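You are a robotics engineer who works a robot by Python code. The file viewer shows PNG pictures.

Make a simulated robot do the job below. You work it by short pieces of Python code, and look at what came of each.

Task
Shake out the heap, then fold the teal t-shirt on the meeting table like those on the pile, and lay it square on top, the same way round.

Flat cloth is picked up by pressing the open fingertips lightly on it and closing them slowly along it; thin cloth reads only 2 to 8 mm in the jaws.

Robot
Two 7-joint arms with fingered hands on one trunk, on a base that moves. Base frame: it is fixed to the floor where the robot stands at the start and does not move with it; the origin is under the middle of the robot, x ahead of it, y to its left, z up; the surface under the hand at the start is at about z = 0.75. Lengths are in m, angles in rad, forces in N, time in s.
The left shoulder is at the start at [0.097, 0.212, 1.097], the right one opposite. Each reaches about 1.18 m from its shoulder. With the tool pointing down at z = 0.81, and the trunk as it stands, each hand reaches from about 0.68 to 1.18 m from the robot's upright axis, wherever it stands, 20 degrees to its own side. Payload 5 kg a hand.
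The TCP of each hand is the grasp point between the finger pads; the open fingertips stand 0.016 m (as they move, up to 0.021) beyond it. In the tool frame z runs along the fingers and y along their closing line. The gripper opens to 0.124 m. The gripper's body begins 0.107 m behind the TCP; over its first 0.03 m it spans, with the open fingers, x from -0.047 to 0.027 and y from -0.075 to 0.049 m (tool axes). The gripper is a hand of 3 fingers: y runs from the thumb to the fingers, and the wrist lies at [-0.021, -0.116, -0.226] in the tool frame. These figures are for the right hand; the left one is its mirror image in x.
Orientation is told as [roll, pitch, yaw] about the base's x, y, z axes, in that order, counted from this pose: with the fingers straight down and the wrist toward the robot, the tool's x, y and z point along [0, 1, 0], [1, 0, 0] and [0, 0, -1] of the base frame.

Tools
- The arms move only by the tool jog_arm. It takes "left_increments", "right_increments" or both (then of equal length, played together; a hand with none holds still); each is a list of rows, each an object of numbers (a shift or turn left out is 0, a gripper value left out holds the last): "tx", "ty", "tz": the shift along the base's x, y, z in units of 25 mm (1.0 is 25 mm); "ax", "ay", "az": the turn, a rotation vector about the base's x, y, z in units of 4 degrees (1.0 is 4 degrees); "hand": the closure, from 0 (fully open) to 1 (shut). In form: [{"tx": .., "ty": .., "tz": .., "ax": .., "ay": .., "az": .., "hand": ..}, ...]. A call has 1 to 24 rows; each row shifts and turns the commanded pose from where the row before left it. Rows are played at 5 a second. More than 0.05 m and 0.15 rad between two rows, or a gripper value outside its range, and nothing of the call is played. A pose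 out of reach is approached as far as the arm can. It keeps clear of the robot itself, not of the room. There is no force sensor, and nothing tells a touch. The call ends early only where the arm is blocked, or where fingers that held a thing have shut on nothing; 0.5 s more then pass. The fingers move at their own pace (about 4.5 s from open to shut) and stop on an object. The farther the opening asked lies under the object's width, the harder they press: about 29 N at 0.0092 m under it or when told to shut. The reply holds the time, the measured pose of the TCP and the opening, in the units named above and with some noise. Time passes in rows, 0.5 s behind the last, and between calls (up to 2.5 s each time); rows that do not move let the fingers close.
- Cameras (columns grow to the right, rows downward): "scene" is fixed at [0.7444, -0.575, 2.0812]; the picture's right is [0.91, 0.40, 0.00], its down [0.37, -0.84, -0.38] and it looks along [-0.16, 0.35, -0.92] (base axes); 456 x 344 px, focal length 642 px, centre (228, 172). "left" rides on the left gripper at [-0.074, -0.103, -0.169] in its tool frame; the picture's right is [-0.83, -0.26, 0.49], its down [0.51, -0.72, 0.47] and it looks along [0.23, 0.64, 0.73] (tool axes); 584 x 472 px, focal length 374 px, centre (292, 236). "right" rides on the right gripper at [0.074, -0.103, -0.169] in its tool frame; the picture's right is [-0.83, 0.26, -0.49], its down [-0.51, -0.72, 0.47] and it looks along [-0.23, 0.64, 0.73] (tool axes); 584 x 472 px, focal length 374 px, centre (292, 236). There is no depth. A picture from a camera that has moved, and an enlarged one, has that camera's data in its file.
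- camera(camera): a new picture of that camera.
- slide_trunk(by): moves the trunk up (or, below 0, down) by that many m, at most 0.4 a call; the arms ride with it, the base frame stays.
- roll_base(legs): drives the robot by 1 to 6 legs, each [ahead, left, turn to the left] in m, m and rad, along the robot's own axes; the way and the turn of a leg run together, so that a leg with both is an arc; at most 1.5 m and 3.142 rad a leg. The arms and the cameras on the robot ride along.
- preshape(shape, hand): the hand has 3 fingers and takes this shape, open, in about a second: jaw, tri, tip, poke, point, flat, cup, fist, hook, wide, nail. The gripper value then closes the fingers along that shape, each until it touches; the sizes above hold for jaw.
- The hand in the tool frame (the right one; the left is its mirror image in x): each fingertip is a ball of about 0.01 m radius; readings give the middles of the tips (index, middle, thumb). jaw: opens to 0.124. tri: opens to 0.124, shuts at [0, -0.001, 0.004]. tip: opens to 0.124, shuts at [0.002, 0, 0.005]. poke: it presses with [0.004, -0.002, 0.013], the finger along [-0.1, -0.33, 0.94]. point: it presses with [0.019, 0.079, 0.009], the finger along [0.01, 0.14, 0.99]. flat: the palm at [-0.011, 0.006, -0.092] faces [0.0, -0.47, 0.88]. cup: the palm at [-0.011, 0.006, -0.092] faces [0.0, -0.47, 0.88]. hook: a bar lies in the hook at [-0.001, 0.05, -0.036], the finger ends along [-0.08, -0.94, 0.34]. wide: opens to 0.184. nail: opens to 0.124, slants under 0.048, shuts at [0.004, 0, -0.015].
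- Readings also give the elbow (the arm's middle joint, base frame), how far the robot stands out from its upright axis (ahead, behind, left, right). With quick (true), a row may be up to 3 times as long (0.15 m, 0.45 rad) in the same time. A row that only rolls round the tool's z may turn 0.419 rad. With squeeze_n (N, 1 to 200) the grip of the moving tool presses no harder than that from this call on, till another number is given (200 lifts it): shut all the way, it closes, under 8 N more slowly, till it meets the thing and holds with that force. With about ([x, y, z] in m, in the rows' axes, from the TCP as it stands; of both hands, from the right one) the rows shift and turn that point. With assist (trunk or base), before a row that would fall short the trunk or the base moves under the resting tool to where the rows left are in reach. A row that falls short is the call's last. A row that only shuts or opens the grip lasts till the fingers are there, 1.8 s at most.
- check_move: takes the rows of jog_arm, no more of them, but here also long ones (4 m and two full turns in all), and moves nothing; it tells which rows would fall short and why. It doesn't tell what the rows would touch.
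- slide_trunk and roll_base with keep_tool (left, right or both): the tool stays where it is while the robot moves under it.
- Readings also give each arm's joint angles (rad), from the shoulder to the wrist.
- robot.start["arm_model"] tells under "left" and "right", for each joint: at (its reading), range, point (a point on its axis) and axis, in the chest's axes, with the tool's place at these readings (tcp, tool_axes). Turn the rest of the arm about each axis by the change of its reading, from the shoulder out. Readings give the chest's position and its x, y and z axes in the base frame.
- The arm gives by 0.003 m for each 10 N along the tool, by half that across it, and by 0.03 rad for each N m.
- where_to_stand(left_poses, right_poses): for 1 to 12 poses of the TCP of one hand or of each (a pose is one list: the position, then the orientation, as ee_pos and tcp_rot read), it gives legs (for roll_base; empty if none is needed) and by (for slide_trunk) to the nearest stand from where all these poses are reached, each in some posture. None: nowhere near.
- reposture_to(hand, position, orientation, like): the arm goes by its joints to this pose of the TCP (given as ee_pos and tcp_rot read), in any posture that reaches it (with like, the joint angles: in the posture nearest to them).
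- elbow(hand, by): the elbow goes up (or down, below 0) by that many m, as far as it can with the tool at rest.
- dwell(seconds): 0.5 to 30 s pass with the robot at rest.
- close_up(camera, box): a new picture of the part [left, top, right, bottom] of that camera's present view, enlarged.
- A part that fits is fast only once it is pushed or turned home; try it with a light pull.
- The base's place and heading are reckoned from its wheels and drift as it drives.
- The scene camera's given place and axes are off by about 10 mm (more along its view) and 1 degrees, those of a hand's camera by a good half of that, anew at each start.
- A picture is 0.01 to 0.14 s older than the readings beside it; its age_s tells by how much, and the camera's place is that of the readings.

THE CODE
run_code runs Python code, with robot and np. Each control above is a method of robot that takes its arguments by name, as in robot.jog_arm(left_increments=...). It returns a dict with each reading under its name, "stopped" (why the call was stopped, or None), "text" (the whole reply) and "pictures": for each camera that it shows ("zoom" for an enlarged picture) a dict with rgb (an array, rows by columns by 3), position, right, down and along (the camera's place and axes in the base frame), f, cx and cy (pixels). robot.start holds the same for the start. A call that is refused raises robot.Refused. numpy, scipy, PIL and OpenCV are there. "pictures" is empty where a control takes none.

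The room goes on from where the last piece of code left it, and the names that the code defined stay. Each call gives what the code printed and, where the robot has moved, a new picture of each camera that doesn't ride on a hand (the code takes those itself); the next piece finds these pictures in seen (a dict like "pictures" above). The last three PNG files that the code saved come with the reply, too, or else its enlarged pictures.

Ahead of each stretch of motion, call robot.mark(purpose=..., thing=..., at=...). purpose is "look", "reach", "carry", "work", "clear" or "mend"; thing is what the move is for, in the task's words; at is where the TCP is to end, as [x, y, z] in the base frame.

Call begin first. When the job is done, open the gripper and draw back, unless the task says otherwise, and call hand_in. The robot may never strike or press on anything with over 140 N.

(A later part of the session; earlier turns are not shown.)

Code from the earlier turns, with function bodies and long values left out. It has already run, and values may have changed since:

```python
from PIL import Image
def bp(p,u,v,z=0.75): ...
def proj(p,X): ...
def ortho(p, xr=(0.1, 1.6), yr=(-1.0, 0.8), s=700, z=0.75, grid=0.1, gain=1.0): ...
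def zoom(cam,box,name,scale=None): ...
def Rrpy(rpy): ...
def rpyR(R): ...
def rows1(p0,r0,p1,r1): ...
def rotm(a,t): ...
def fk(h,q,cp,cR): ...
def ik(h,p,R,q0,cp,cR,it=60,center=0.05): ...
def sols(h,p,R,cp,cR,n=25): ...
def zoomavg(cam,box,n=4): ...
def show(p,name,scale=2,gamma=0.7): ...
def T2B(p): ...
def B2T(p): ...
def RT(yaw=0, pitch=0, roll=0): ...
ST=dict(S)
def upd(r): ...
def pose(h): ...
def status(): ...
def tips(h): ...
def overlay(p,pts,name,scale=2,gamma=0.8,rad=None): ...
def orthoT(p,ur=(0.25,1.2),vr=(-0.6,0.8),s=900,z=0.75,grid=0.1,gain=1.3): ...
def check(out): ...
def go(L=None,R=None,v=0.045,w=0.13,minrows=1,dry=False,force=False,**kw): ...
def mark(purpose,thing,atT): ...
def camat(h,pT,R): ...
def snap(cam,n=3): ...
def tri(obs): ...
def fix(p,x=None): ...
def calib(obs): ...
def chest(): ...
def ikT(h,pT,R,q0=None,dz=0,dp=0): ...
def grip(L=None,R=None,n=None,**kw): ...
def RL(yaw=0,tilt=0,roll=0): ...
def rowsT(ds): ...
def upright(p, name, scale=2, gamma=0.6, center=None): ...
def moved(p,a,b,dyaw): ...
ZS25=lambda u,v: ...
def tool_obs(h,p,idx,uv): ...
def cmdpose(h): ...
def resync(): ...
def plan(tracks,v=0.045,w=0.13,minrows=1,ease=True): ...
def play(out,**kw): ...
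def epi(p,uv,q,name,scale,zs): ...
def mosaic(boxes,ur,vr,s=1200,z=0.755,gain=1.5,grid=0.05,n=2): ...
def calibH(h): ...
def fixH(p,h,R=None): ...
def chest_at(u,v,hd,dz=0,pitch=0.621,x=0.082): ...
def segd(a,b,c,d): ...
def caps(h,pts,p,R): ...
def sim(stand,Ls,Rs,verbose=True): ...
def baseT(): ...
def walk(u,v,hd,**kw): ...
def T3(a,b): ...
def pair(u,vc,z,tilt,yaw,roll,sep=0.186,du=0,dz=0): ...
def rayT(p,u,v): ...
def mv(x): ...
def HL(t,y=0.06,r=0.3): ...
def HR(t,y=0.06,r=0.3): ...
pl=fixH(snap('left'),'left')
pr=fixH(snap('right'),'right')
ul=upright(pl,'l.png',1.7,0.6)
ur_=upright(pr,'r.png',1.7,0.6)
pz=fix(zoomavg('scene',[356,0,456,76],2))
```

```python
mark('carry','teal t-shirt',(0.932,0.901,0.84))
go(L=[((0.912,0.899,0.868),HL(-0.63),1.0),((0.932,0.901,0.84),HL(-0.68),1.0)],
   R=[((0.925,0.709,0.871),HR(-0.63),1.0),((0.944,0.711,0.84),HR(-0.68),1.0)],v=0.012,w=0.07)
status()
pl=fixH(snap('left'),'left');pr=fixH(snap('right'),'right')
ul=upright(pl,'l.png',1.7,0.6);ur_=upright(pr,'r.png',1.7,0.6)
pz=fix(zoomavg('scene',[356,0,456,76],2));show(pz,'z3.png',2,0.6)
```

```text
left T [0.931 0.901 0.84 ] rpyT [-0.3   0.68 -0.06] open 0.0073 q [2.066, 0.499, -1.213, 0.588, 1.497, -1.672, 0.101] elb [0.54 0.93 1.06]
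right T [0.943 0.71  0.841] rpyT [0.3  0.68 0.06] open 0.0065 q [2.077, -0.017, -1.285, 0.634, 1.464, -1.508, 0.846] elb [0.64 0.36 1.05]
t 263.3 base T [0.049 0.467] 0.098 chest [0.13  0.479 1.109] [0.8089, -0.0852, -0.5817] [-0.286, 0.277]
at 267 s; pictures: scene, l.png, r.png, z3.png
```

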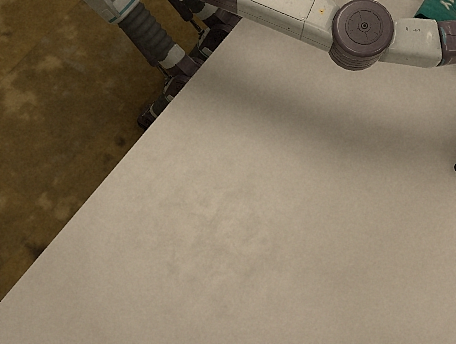

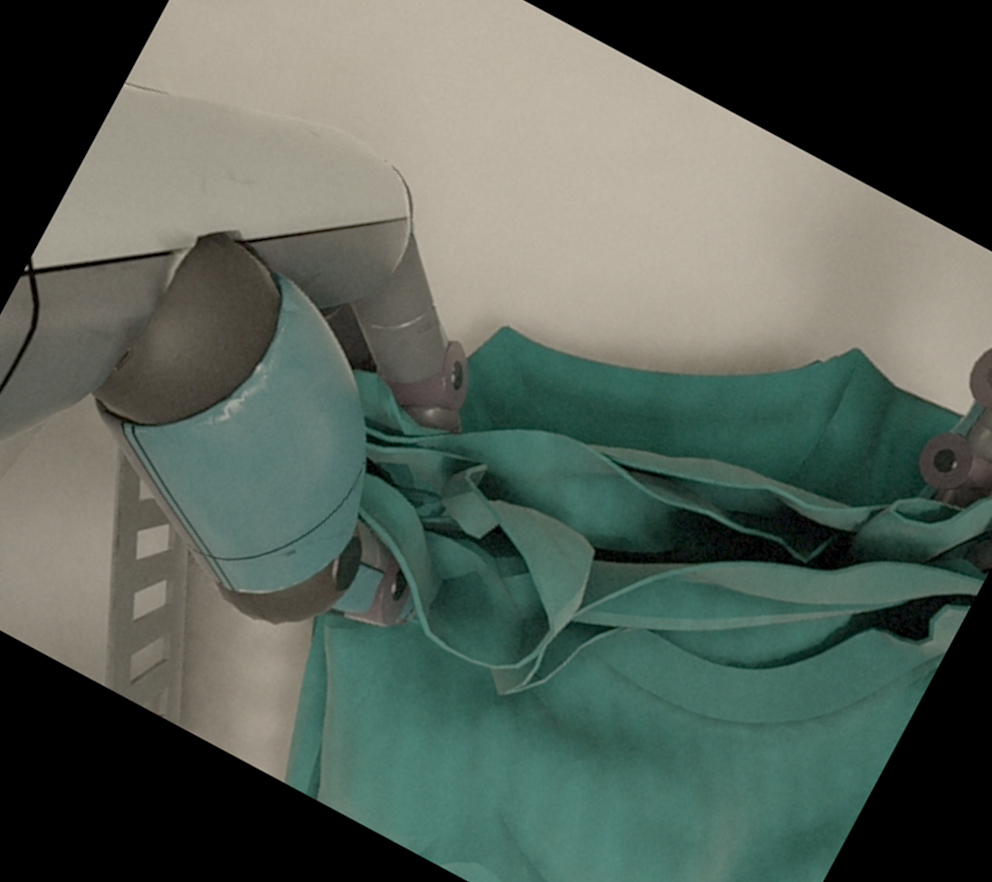

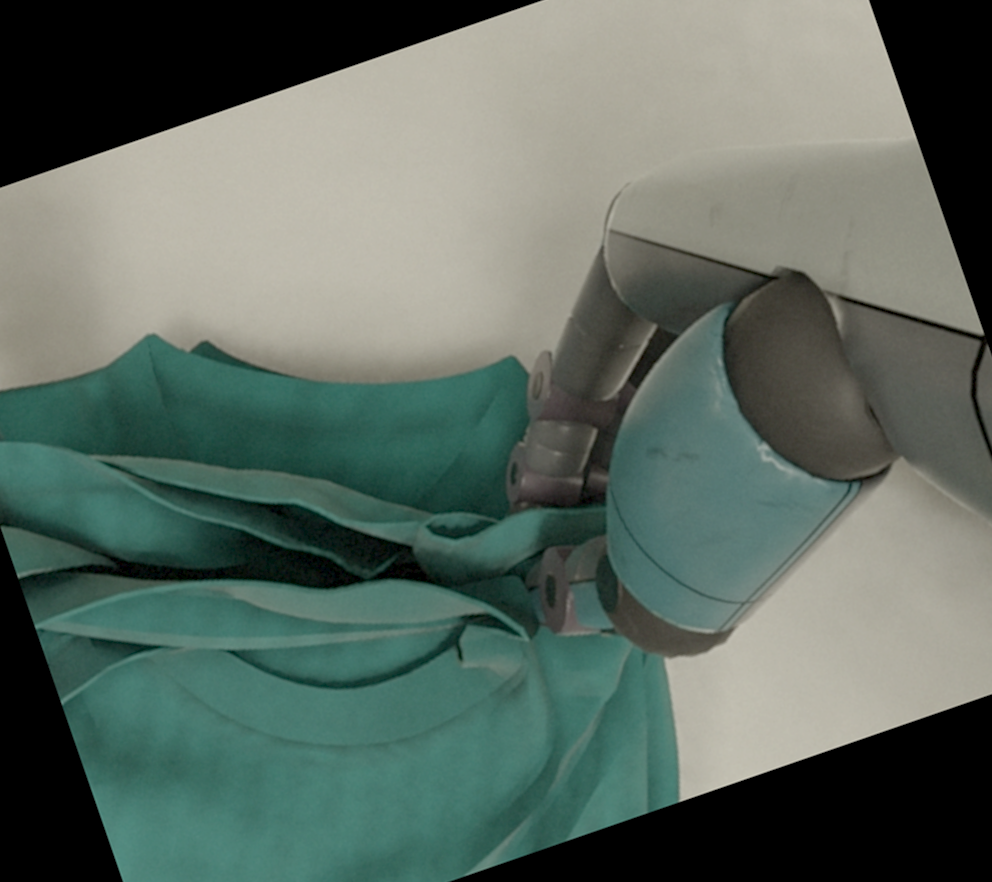

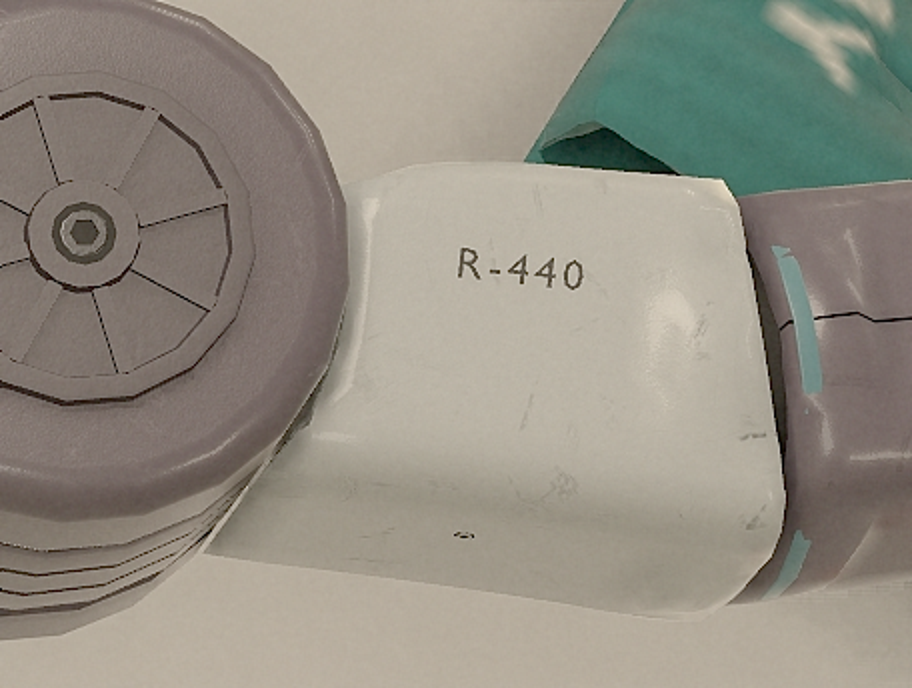

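```python
for nm,a,b in [('pile collar L',(507,325),(152,333)),('pile collar R',(858,348),(513,355)),('front neck low',(760,667),(330,686)),('front collar seam low',(760,723),(340,746)),('neck R',(932,642),(462,667)),('neck tip L',(503,694),(62,706)),('hem point',(806,560),(368,576))]:
    print(nm,tri([(ul,a),(ur_,b)]))
for nm,p_,uv in [('L edge',ul,(285,782)),('L edge top',ul,(318,797)),('L edge2',ul,(315,620)),('R edge',ur_,(679,800)),('R edge top',ur_,(647,810)),('R edge2',ur_,(665,660))]:
    print(nm,[B2T(bp(p_,*uv,z)).round(3) for z in (0.80,0.82,0.84)])
for nm,uv in [('fold corner',(540,152)),('fold edge',(625,3)),('Y',(842,88))]:
    print(nm,[B2T(bp(pz,uv[0]/2,uv[1]/2,z)).round(3) for z in (0.81,0.83,0.85)])
```

```text
pile collar L (array([1.014, 0.872, 0.793]), [0.0008, 0.0008])
pile collar R (array([1.017, 0.731, 0.791]), [0.0004, 0.0004])
front neck low (array([0.899, 0.781, 0.835]), [0.0004, 0.0004])
front collar seam low (array([0.878, 0.777, 0.829]), [0.0008, 0.0008])
neck R (array([0.916, 0.739, 0.855]), [0.0007, 0.0007])
neck tip L (array([0.886, 0.865, 0.837]), [0.0003, 0.0003])
hem point (array([0.936, 0.771, 0.84 ]), [0.0002, 0.0002])
L edge [array([0.832, 0.944, 0.8  ]), array([0.843, 0.938, 0.82 ]), array([0.854, 0.932, 0.84 ])]
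L edge top [array([0.828, 0.931, 0.8  ]), array([0.839, 0.926, 0.82 ]), array([0.85 , 0.921, 0.84 ])]
L edge2 [array([0.894, 0.937, 0.8  ]), array([0.9  , 0.932, 0.82 ]), array([0.906, 0.927, 0.84 ])]
R edge [array([0.855, 0.655, 0.8  ]), array([0.865, 0.661, 0.82 ]), array([0.875, 0.668, 0.84 ])]
R edge top [array([0.85 , 0.666, 0.8  ]), array([0.861, 0.672, 0.82 ]), array([0.871, 0.678, 0.84 ])]
R edge2 [array([0.906, 0.664, 0.8  ]), array([0.912, 0.67 , 0.82 ]), array([0.918, 0.676, 0.84 ])]
fold corner [array([0.669, 0.674, 0.81 ]), array([0.672, 0.656, 0.83 ]), array([0.675, 0.639, 0.85 ])]
fold edge [array([0.664, 0.733, 0.81 ]), array([0.667, 0.715, 0.83 ]), array([0.67 , 0.696, 0.85 ])]
Y [array([0.727, 0.742, 0.81 ]), array([0.729, 0.724, 0.83 ]), array([0.73 , 0.705, 0.85 ])]
at 267 s; pictures: none, as the robot has not moved
```

```python
mark('work','teal t-shirt',(0.975,0.9,0.832))
Lw=[((0.939,0.902,0.836),HL(-0.66),1.0)];Rw=[((0.95,0.712,0.836),HR(-0.66),1.0)]
go(L=Lw,R=Rw,v=0.012,minrows=2)
go(L=[((0.952,0.902,0.834),HL(-0.6),0.72)],R=[((0.963,0.712,0.834),HR(-0.6),0.72)],v=0.012,minrows=8)
go(L=[((0.975,0.9,0.832),HL(-0.52),0.72)],R=[((0.984,0.712,0.832),HR(-0.52),0.72)],v=0.008)
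status()
pl=fixH(snap('left'),'left');pr=fixH(snap('right'),'right')
ul=upright(pl,'l.png',1.7,0.6);ur_=upright(pr,'r.png',1.7,0.6)
```

```text
left T [0.974 0.899 0.833] rpyT [-0.3   0.52 -0.06] open 0.0325 q [2.08, 0.468, -1.225, 0.522, 1.518, -1.515, 0.033] elb [0.55 0.92 1.06]
right T [0.984 0.711 0.833] rpyT [0.3  0.52 0.06] open 0.0325 q [2.093, -0.023, -1.33, 0.611, 1.419, -1.37, 0.808] elb [0.64 0.36 1.06]
t 272.3 base T [0.049 0.467] 0.098 chest [0.13  0.479 1.108] [0.8081, -0.085, -0.5829] [-0.286, 0.277]
at 274 s; pictures: scene, l.png, r.png
```

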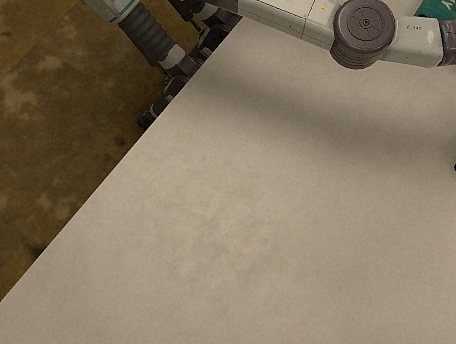

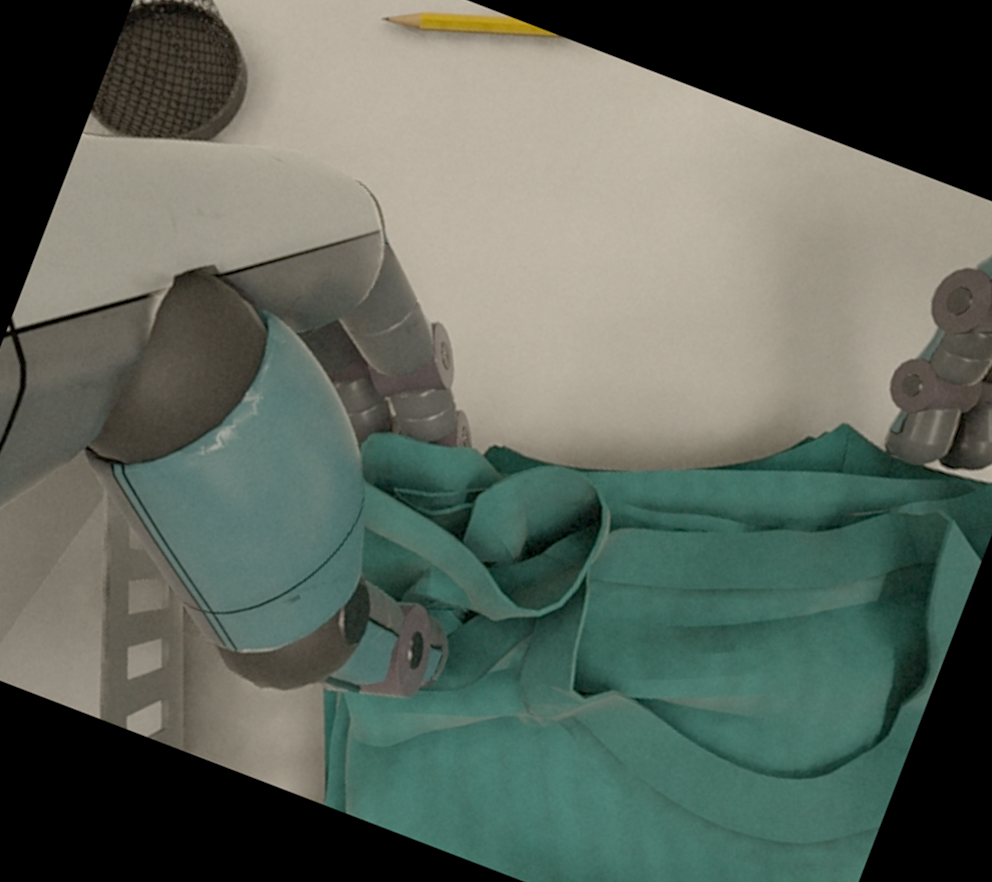

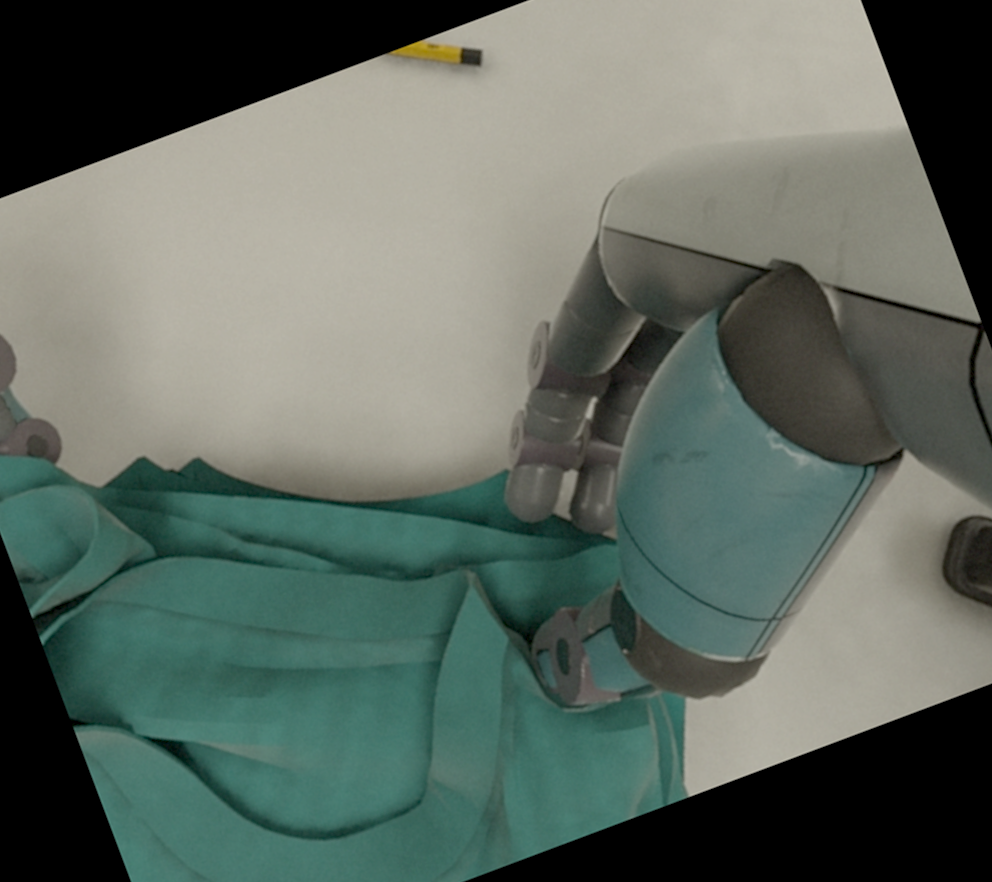

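```python
mark('work','teal t-shirt',(1.012,0.898,0.834))
go(L=[((1.012,0.898,0.832),HL(-0.37),0.72)],R=[((1.018,0.712,0.838),HR(-0.4),0.72)],v=0.008)
status()
pl=fixH(snap('left'),'left');pr=fixH(snap('right'),'right')
ul=upright(pl,'l.png',1.7,0.6);ur_=upright(pr,'r.png',1.7,0.6)
```

```text
left T [1.012 0.897 0.833] rpyT [-0.3   0.37 -0.06] open 0.0325 q [2.07, 0.452, -1.18, 0.494, 1.508, -1.381, -0.024] elb [0.55 0.91 1.06]
right T [1.018 0.711 0.839] rpyT [0.3  0.4  0.06] open 0.0325 q [2.101, -0.033, -1.332, 0.578, 1.36, -1.271, 0.777] elb [0.64 0.37 1.06]
t 276.7 base T [0.049 0.467] 0.098 chest [0.13  0.479 1.108] [0.808, -0.0851, -0.583] [-0.286, 0.277]
at 279 s; pictures: scene, l.png, r.png
```

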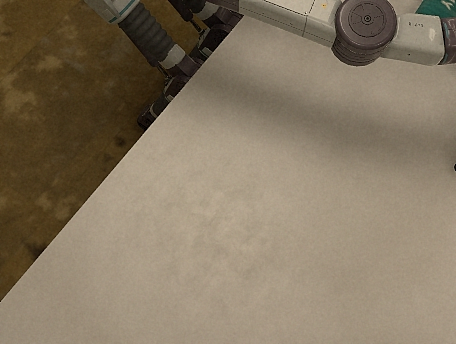

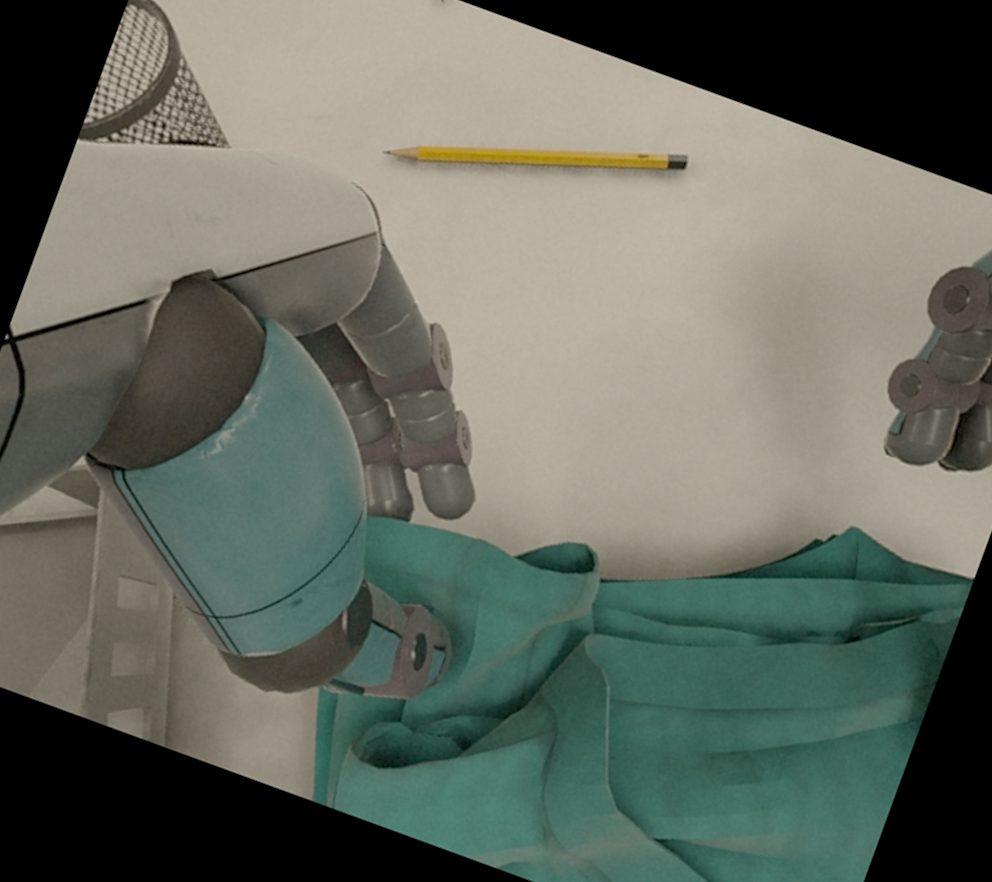

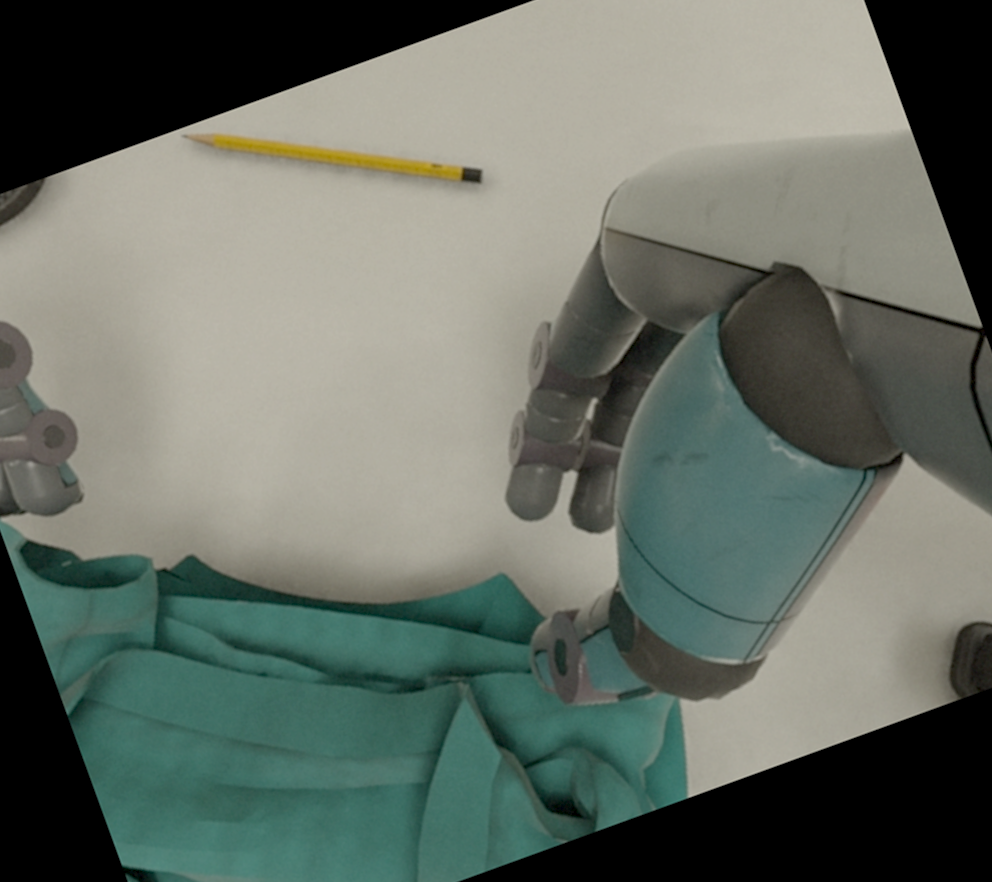

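```python
mark('clear','teal t-shirt',(0.87,0.93,1.0))
go(L=[((1.005,0.9,0.89),HL(-0.33),0.72),((0.95,0.915,0.96),HL(-0.3),0.72),((0.87,0.93,1.0),HL(-0.3),0.72)],
   R=[((1.01,0.71,0.895),HR(-0.35),0.72),((0.95,0.69,0.96),HR(-0.3),0.72),((0.87,0.67,1.0),HR(-0.3),0.72)],v=0.03)
status()
pl=fixH(snap('left'),'left');pr=fixH(snap('right'),'right')
ul=upright(pl,'l.png',1.7,0.6);ur_=upright(pr,'r.png',1.7,0.6)
```

```text
left T [0.869 0.93  1.001] rpyT [-0.3   0.3  -0.06] open 0.0325 q [2.108, 0.899, -1.108, 1.265, 1.567, -1.531, 0.328] elb [0.41 1.08 1.08]
right T [0.87  0.669 1.   ] rpyT [0.3  0.3  0.06] open 0.0325 q [2.224, 0.332, -1.319, 1.436, 1.337, -1.459, 1.267] elb [0.64 0.19 1.12]
t 281.8 base T [0.049 0.467] 0.098 chest [0.13  0.479 1.108] [0.808, -0.0851, -0.5829] [-0.286, 0.277]
at 282 s; pictures: scene, l.png, r.png
```

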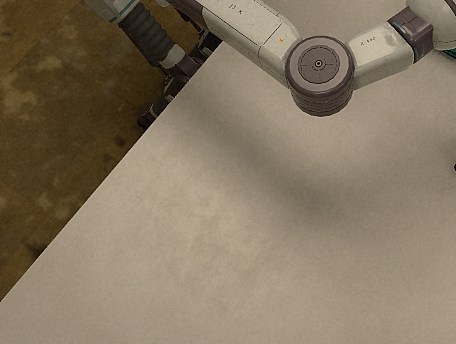

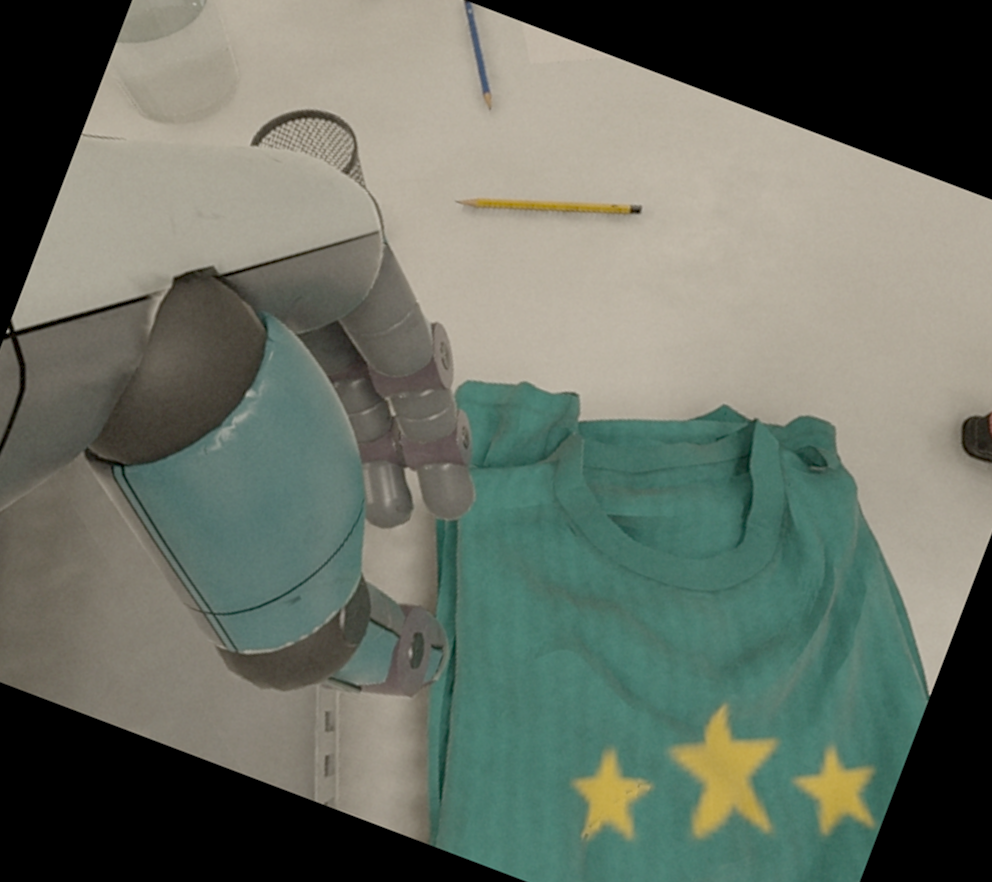

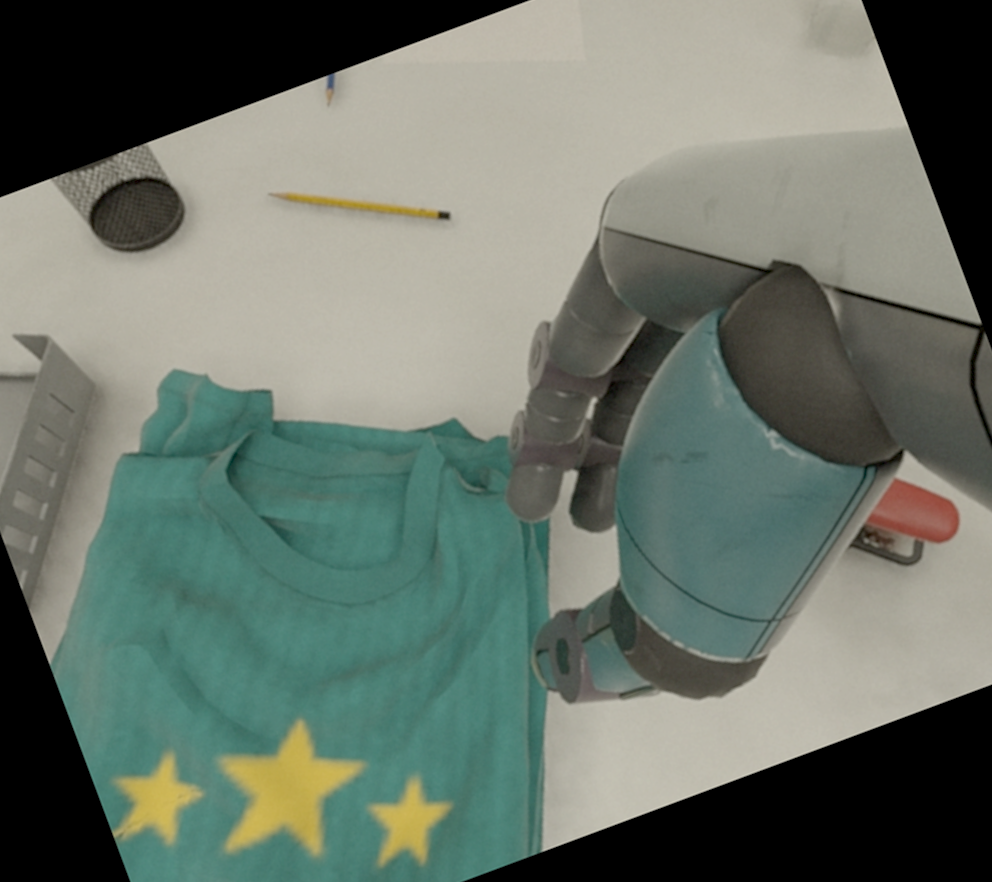

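```python
for nm,a,b in [('hem L far corner',(463,383),(172,371)),('hem L tip',(525,381),(207,374)),('hem flap tip',(578,394),(271,391)),('neck L',(578,434),(252,432)),('neck R',(755,419),(430,431)),('pile collar R',(725,404),(455,418)),('collar low',(700,560),(345,571)),('big star top',(724,704),(300,717)),('L star',(612,795),(160,797)),('R star',(834,790),(412,820)),('R shoulder dent',(820,467),(482,492)),('L sh seam',(553,463),(217,457))]:
    print(nm,tri([(ul,a),(ur_,b)]))
zl=fixH(zoomavg('left',[0,100,372,472],2),'left');zr=fixH(zoomavg('right',[212,100,584,472],2),'right')
a_=orthoT(pl,(0.72,1.08),(0.6,1.02),1500,z=0.822,grid=0.05,gain=1.7);b_=orthoT(pr,(0.72,1.08),(0.6,1.02),1500,z=0.822,grid=0.05,gain=1.7)
im=Image.new('RGB',(a_.width*2,a_.height));im.paste(a_,(0,0));im.paste(b_,(a_.width,0));im.save('m.png')
upright(zl,'l.png',1.7,0.6);upright(zr,'r.png',1.7,0.6)
```

```text
hem L far corner (array([1.023, 0.918, 0.825]), [0.0014, 0.0014])
hem L tip (array([1.008, 0.879, 0.853]), [0.0013, 0.0013])
hem flap tip (array([1.006, 0.844, 0.836]), [0.0006, 0.0006])
neck L (array([0.975, 0.848, 0.842]), [0.0011, 0.0011])
neck R (array([0.979, 0.738, 0.846]), [0.0005, 0.0005])
pile collar R (array([1.017, 0.729, 0.788]), [0.0005, 0.0005])
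collar low (array([0.897, 0.781, 0.827]), [0.0007, 0.0007])
big star top (array([0.818, 0.788, 0.845]), [0.0004, 0.0004])
L star (array([0.778, 0.851, 0.842]), [0.0012, 0.0012])
R star (array([0.772, 0.729, 0.818]), [0.0005, 0.0005])
R shoulder dent (array([0.945, 0.704, 0.843]), [0.0011, 0.0011])
L sh seam (array([0.957, 0.865, 0.842]), [0.0007, 0.0007])
at 282 s; pictures: m.png, l.png, r.png
```

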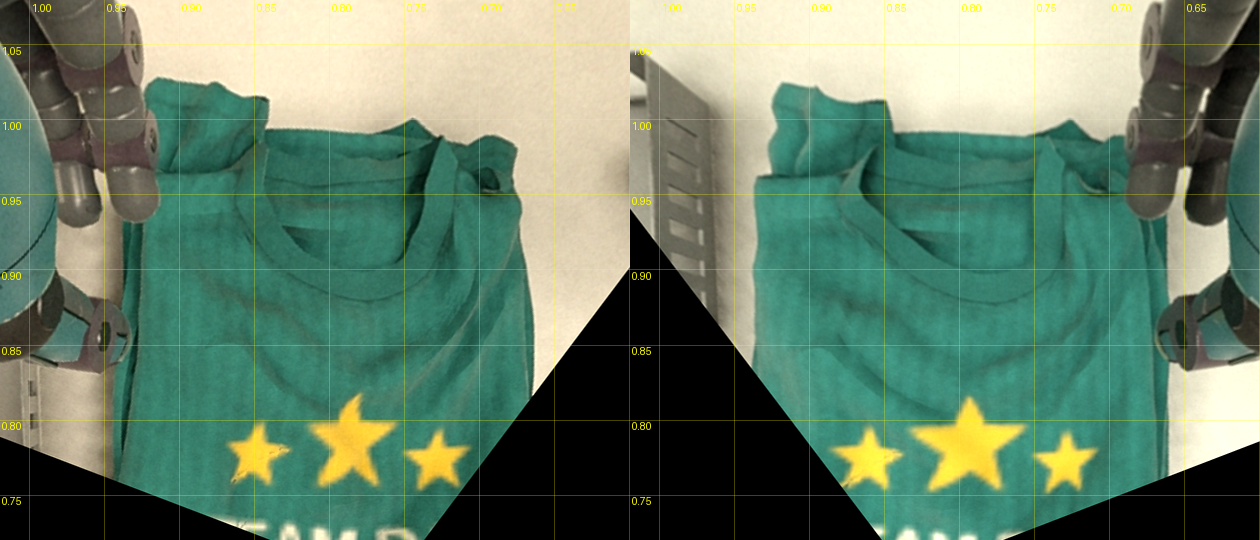

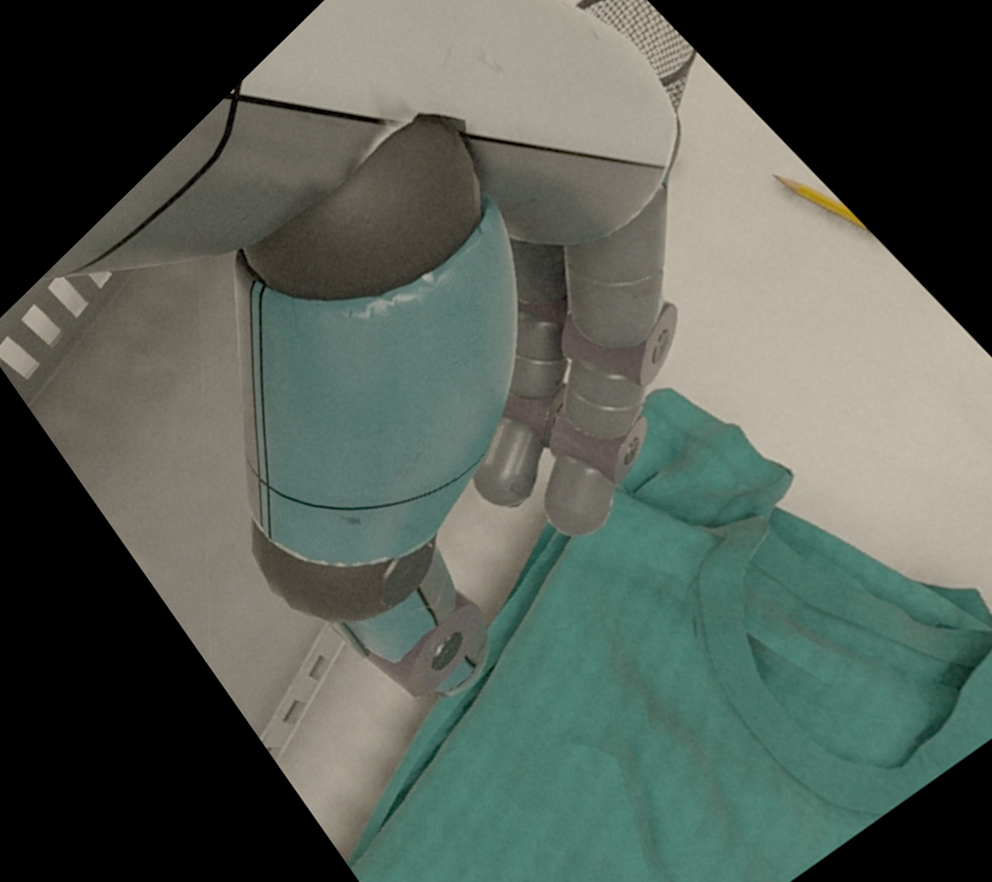

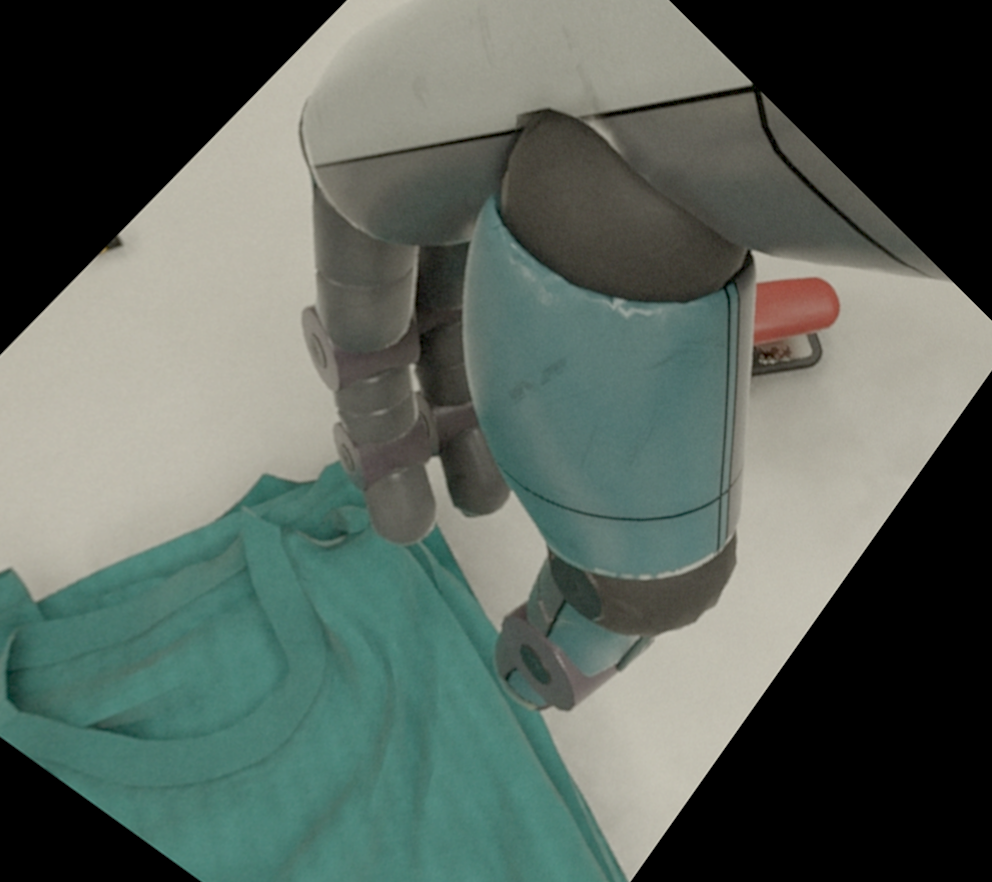

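```python
PLf,PRf=pl,pr
mark('clear','teal t-shirt',(0.72,0.95,1.05))
go(L=[((0.72,0.95,1.05),HL(-0.25),0.45)],R=[((0.72,0.65,1.05),HR(-0.25),0.45)],v=0.03)
status()
pl=fixH(snap('left'),'left');pr=fixH(snap('right'),'right')
ul=upright(pl,'l.png',1.7,0.6);ur_=upright(pr,'r.png',1.7,0.6)
a_=orthoT(pl,(0.6,1.08),(0.6,1.02),1500,z=0.822,grid=0.05,gain=1.6);b_=orthoT(pr,(0.6,1.08),(0.6,1.02),1500,z=0.822,grid=0.05,gain=1.6)
im=Image.new('RGB',(a_.width*2,a_.height));im.paste(a_,(0,0));im.paste(b_,(a_.width,0));im.save('m.png')
```

```text
left T [0.719 0.95  1.05 ] rpyT [-0.3   0.25 -0.06] open 0.0635 q [2.103, 1.22, -1.054, 1.681, 1.696, -1.538, 0.456] elb [0.28 1.15 1.1 ]
right T [0.72 0.65 1.05] rpyT [0.3  0.25 0.06] open 0.0635 q [2.29, 0.45, -1.281, 1.874, 1.37, -1.571, 1.578] elb [0.63 0.14 1.15]
t 283.4 base T [0.049 0.467] 0.098 chest [0.13  0.479 1.108] [0.8078, -0.0852, -0.5832] [-0.286, 0.277]
at 283 s; pictures: scene, l.png, r.png, m.png
```

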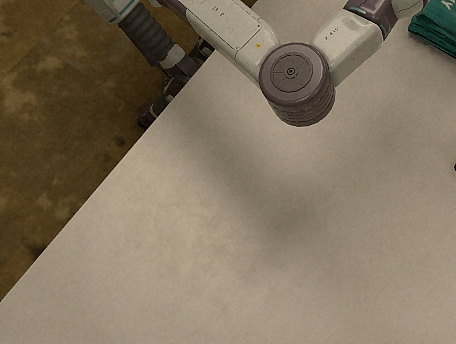

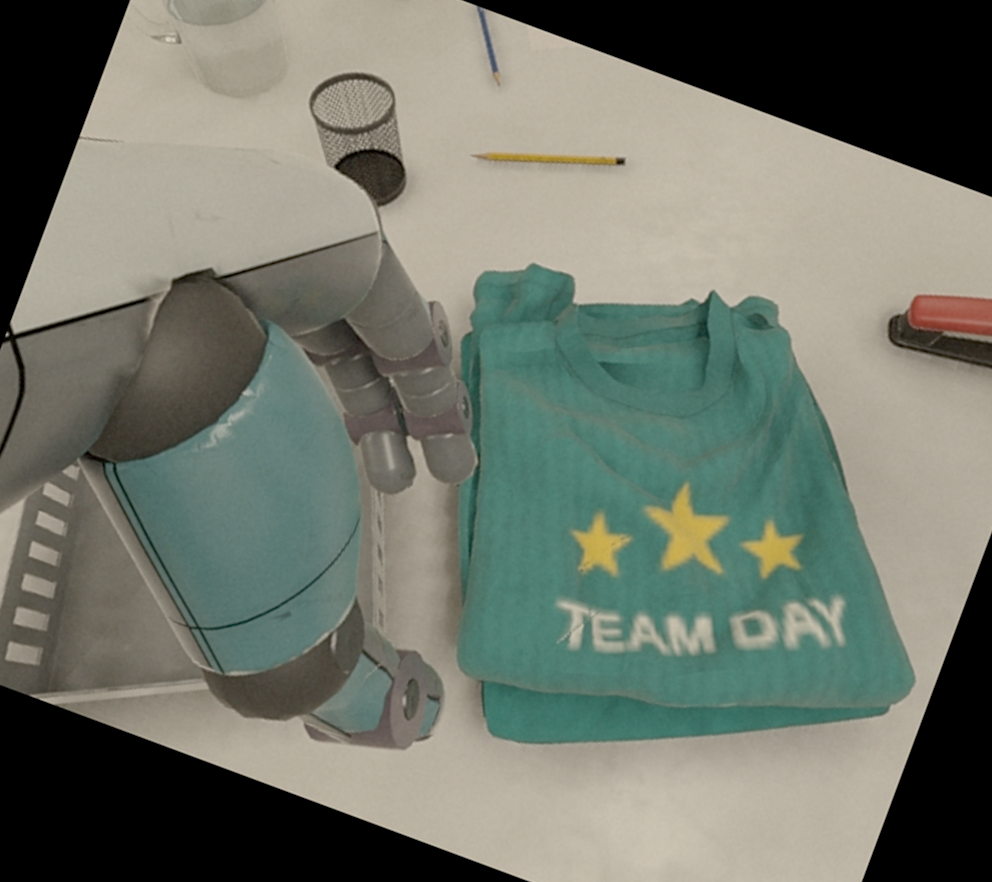

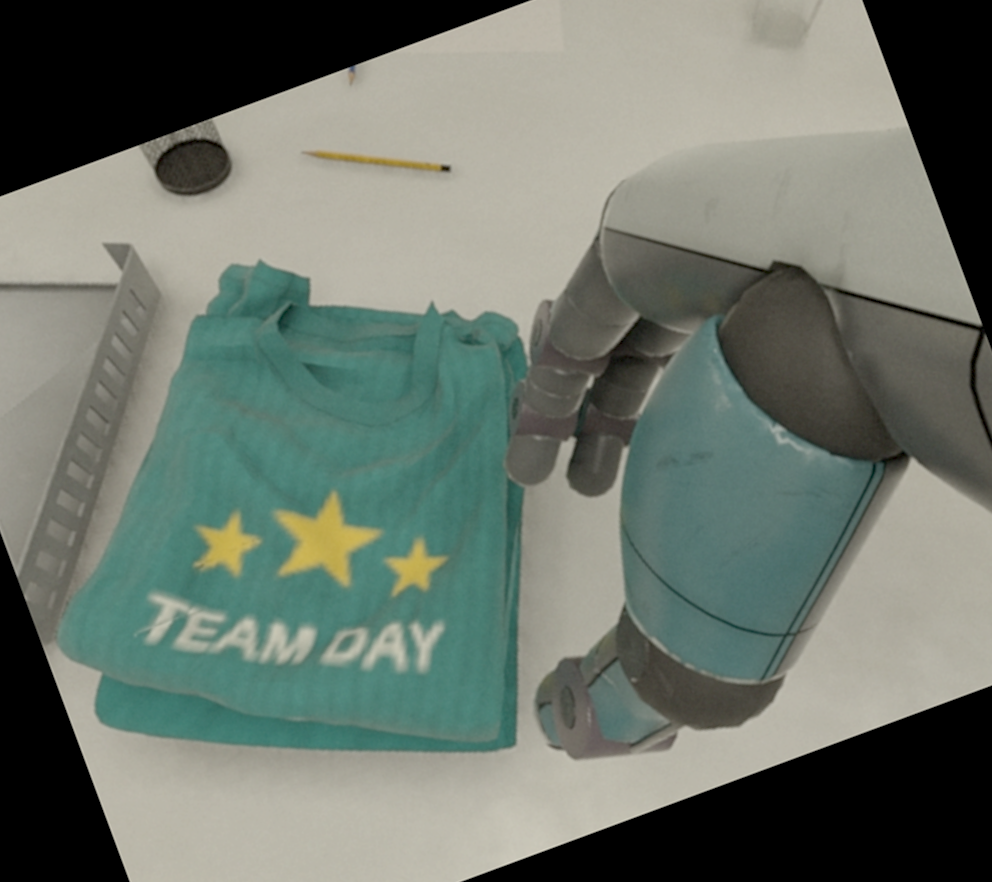

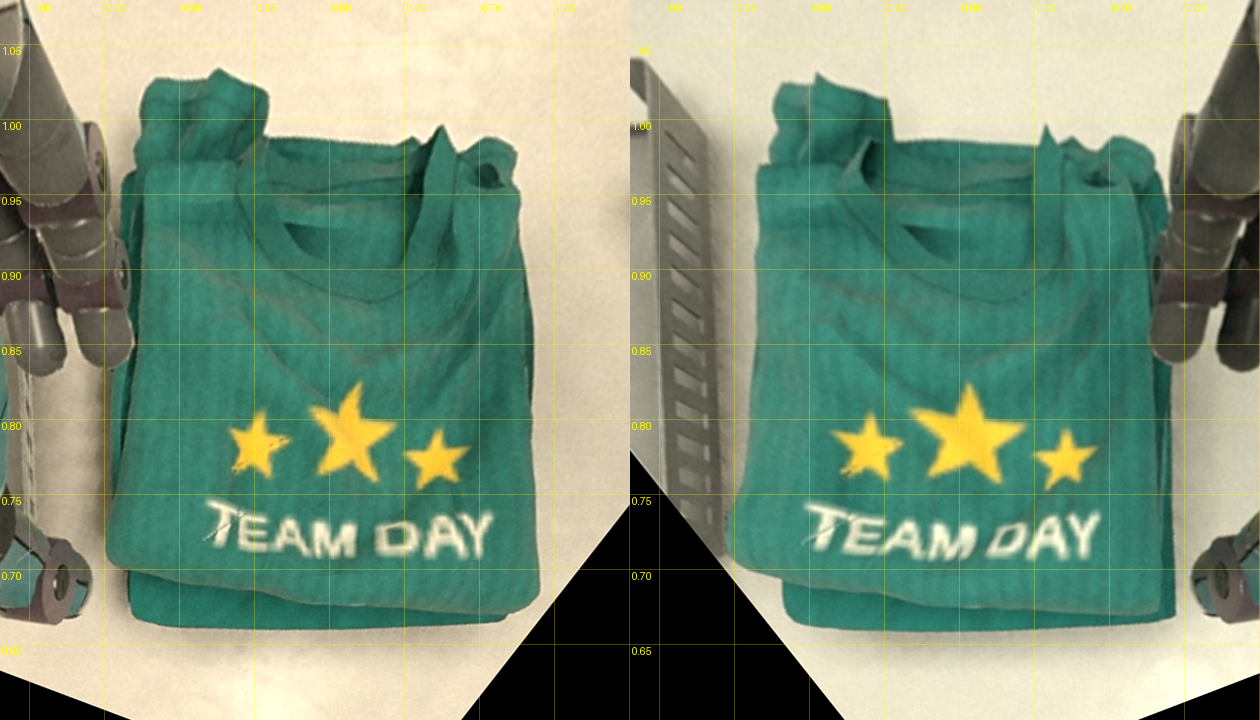

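```python
PLn,PRn=pl,pr
for nm,a,b in [('T top-left',(557,602),(149,595)),('T foot',(568,647),(151,640)),('M foot R',(709,652),(300,662)),('Y foot',(841,644),(424,670)),('Y top r',(843,600),(441,622)),('fold L corner',(461,668),(60,648)),('fold R corner',(912,690),(497,738)),('pile near L',(492,738),(100,722)),('pile near R',(887,713),(500,748)),('pile near R low',(887,713),(514,746))]:
    print(nm,tri([(ul,a),(ur_,b)]))
o_,d_=rayT(pl,0,0)
for z in (0.80,0.81,0.82,0.83):
    print(z,[B2T(bp(p_,*uv,z)).round(3)[:2] for p_,uv in [(ul,(540,685)),(ul,(540,742)),(ur_,(430,738)),(ur_,(430,751))]])
st=tuple(baseT())
for tl in (0.1,0.25):
  for yw,rl in [(0.06,0.15),(0.25,0.1)]:
    print(tl,yw,rl)
    sim(st,[((u_,0.9,0.82),RL(-yw,tl,-rl)) for u_ in (0.71,0.655)],[((u_,0.70,0.82),RL(yw,tl,rl)) for u_ in (0.69,0.67)])
pz=fix(zoomavg('scene',[376,0,456,60],3));show(pz,'z3.png',2,0.55)
```

```text
T top-left (array([0.739, 0.886, 0.855]), [0.001, 0.001])
T foot (array([0.713, 0.881, 0.847]), [0.0007, 0.0007])
M foot R (array([0.707, 0.792, 0.835]), [0.0002, 0.0002])
Y foot (array([0.706, 0.714, 0.846]), [0.0001, 0.0001])
Y top r (array([0.733, 0.706, 0.849]), [0.0012, 0.0012])
fold L corner (array([0.707, 0.947, 0.827]), [0.0007, 0.0007])
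fold R corner (array([0.676, 0.668, 0.828]), [0.0029, 0.0029])
pile near L (array([0.666, 0.93 , 0.788]), [0.0006, 0.0006])
pile near R (array([0.667, 0.666, 0.788]), [0.0004, 0.0004])
pile near R low (array([0.668, 0.656, 0.772]), [0.0012, 0.0012])
0.8 [array([0.697, 0.896]), array([0.663, 0.899]), array([0.67, 0.71]), array([0.663, 0.71 ])]
0.81 [array([0.696, 0.897]), array([0.663, 0.9  ]), array([0.67, 0.71]), array([0.663, 0.709])]
0.82 [array([0.695, 0.898]), array([0.663, 0.901]), array([0.67 , 0.709]), array([0.663, 0.708])]
0.83 [array([0.695, 0.899]), array([0.663, 0.901]), array([0.67 , 0.708]), array([0.663, 0.707])]
0.1 0.06 0.15
 l err0.000 mg0.44 q4 2.07 elb[0.18 1.16 1.05] r err0.000 mg0.39 q4 2.04 elb[0.64 0.2  1.02] clear 0.07 lamp 0.55
 l err0.000 mg0.32 q4 2.19 elb[0.13 1.17 1.08] r err0.000 mg0.38 q4 2.08 elb[0.64 0.21 1.03] clear 0.07 lamp 0.55
0.1 0.25 0.1
 l err0.000 mg0.49 q4 2.03 elb[0.19 1.16 1.05] r err0.000 mg0.47 q4 2.05 elb[0.63 0.19 1.  ] clear 0.10 lamp 0.55
 l err0.000 mg0.37 q4 2.15 elb[0.14 1.17 1.08] r err0.000 mg0.43 q4 2.09 elb[0.63 0.19 1.02] clear 0.10 lamp 0.55
0.25 0.06 0.15
 l err0.000 mg0.39 q4 2.12 elb[0.16 1.16 1.06] r err0.000 mg0.30 q4 2.09 elb[0.63 0.2  0.97] clear 0.07 lamp 0.56
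 l err0.000 mg0.28 q4 2.24 elb[0.11 1.17 1.09] r err0.000 mg0.29 q4 2.13 elb[0.63 0.21 0.99] clear 0.07 lamp 0.56
0.25 0.25 0.1
 l err0.000 mg0.44 q4 2.07 elb[0.16 1.16 1.06] r err0.000 mg0.41 q4 2.11 elb[0.62 0.18 0.96] clear 0.11 lamp 0.55
 l err0.000 mg0.33 q4 2.18 elb[0.11 1.17 1.09] r err0.000 mg0.37 q4 2.14 elb[0.62 0.19 0.97] clear 0.11 lamp 0.55
at 283 s; pictures: z3.png
```

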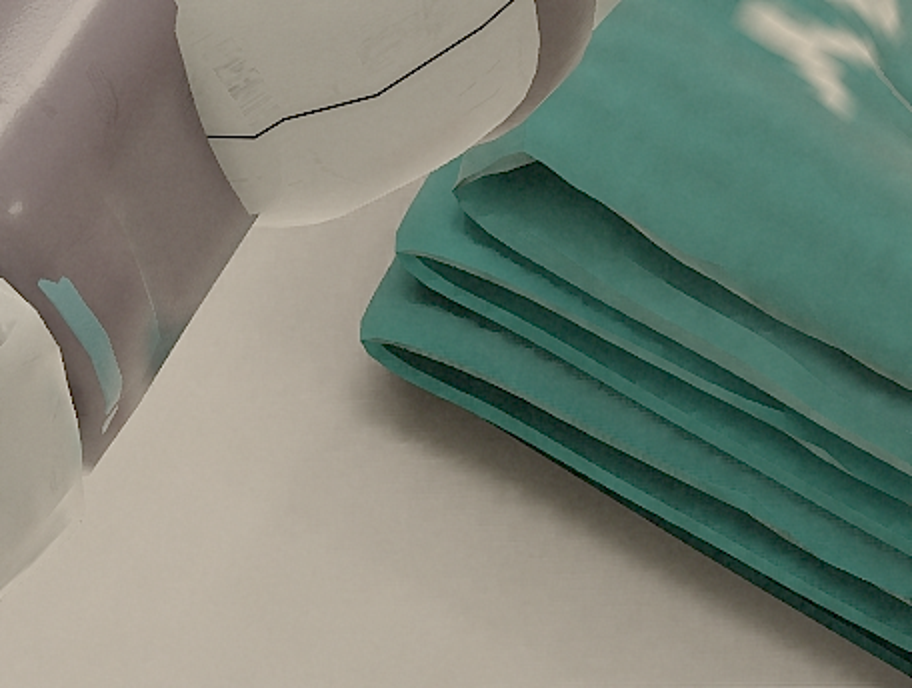

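```python
RLf=RL(-0.15,-0.05,-0.1)
for u_ in (0.71,0.68): print(ikT('left',np.array([u_,0.905,0.825]),RLf,q0=np.array(ST['left_joint angles'])))
mark('reach','teal t-shirt',(0.708,0.905,0.823))
go(L=[((0.712,0.915,0.94),RL(-0.12,-0.12,-0.17),0.55),((0.708,0.905,0.875),RLf,0.6)],v=0.03)
status()
pl=fixH(snap('left'),'left');pr=fixH(snap('right'),'right')
ul=upright(pl,'l.png',1.7,0.6);ur_=upright(pr,'r.png',1.7,0.6)
print(np.array([B2T(t) for t in tips('left')]).round(3))
```

```text
(array([ 1.69,  1.33, -1.09,  1.99,  1.3 , -1.03,  0.47]), np.float64(0.0), np.float64(0.52), array([0.22, 1.16, 1.04]))
(array([ 1.66,  1.39, -1.08,  2.06,  1.3 , -1.  ,  0.49]), np.float64(0.0), np.float64(0.45), array([0.19, 1.16, 1.05]))
left T [0.708 0.905 0.875] rpyT [-0.1   0.05 -0.15] open 0.0498 q [1.829, 1.339, -1.141, 2.004, 1.363, -1.094, 0.466] elb [0.22 1.16 1.06]
right T [0.72 0.65 1.05] rpyT [0.3  0.25 0.06] open 0.0648 q [2.288, 0.449, -1.281, 1.871, 1.372, -1.571, 1.574] elb [0.63 0.14 1.15]
t 285.3 base T [0.049 0.467] 0.098 chest [0.13  0.479 1.109] [0.8085, -0.0851, -0.5823] [-0.286, 0.277]
[[0.74  0.892 0.87 ]
 [0.744 0.914 0.867]
 [0.673 0.91  0.873]]
at 285 s; pictures: scene, l.png, r.png
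```

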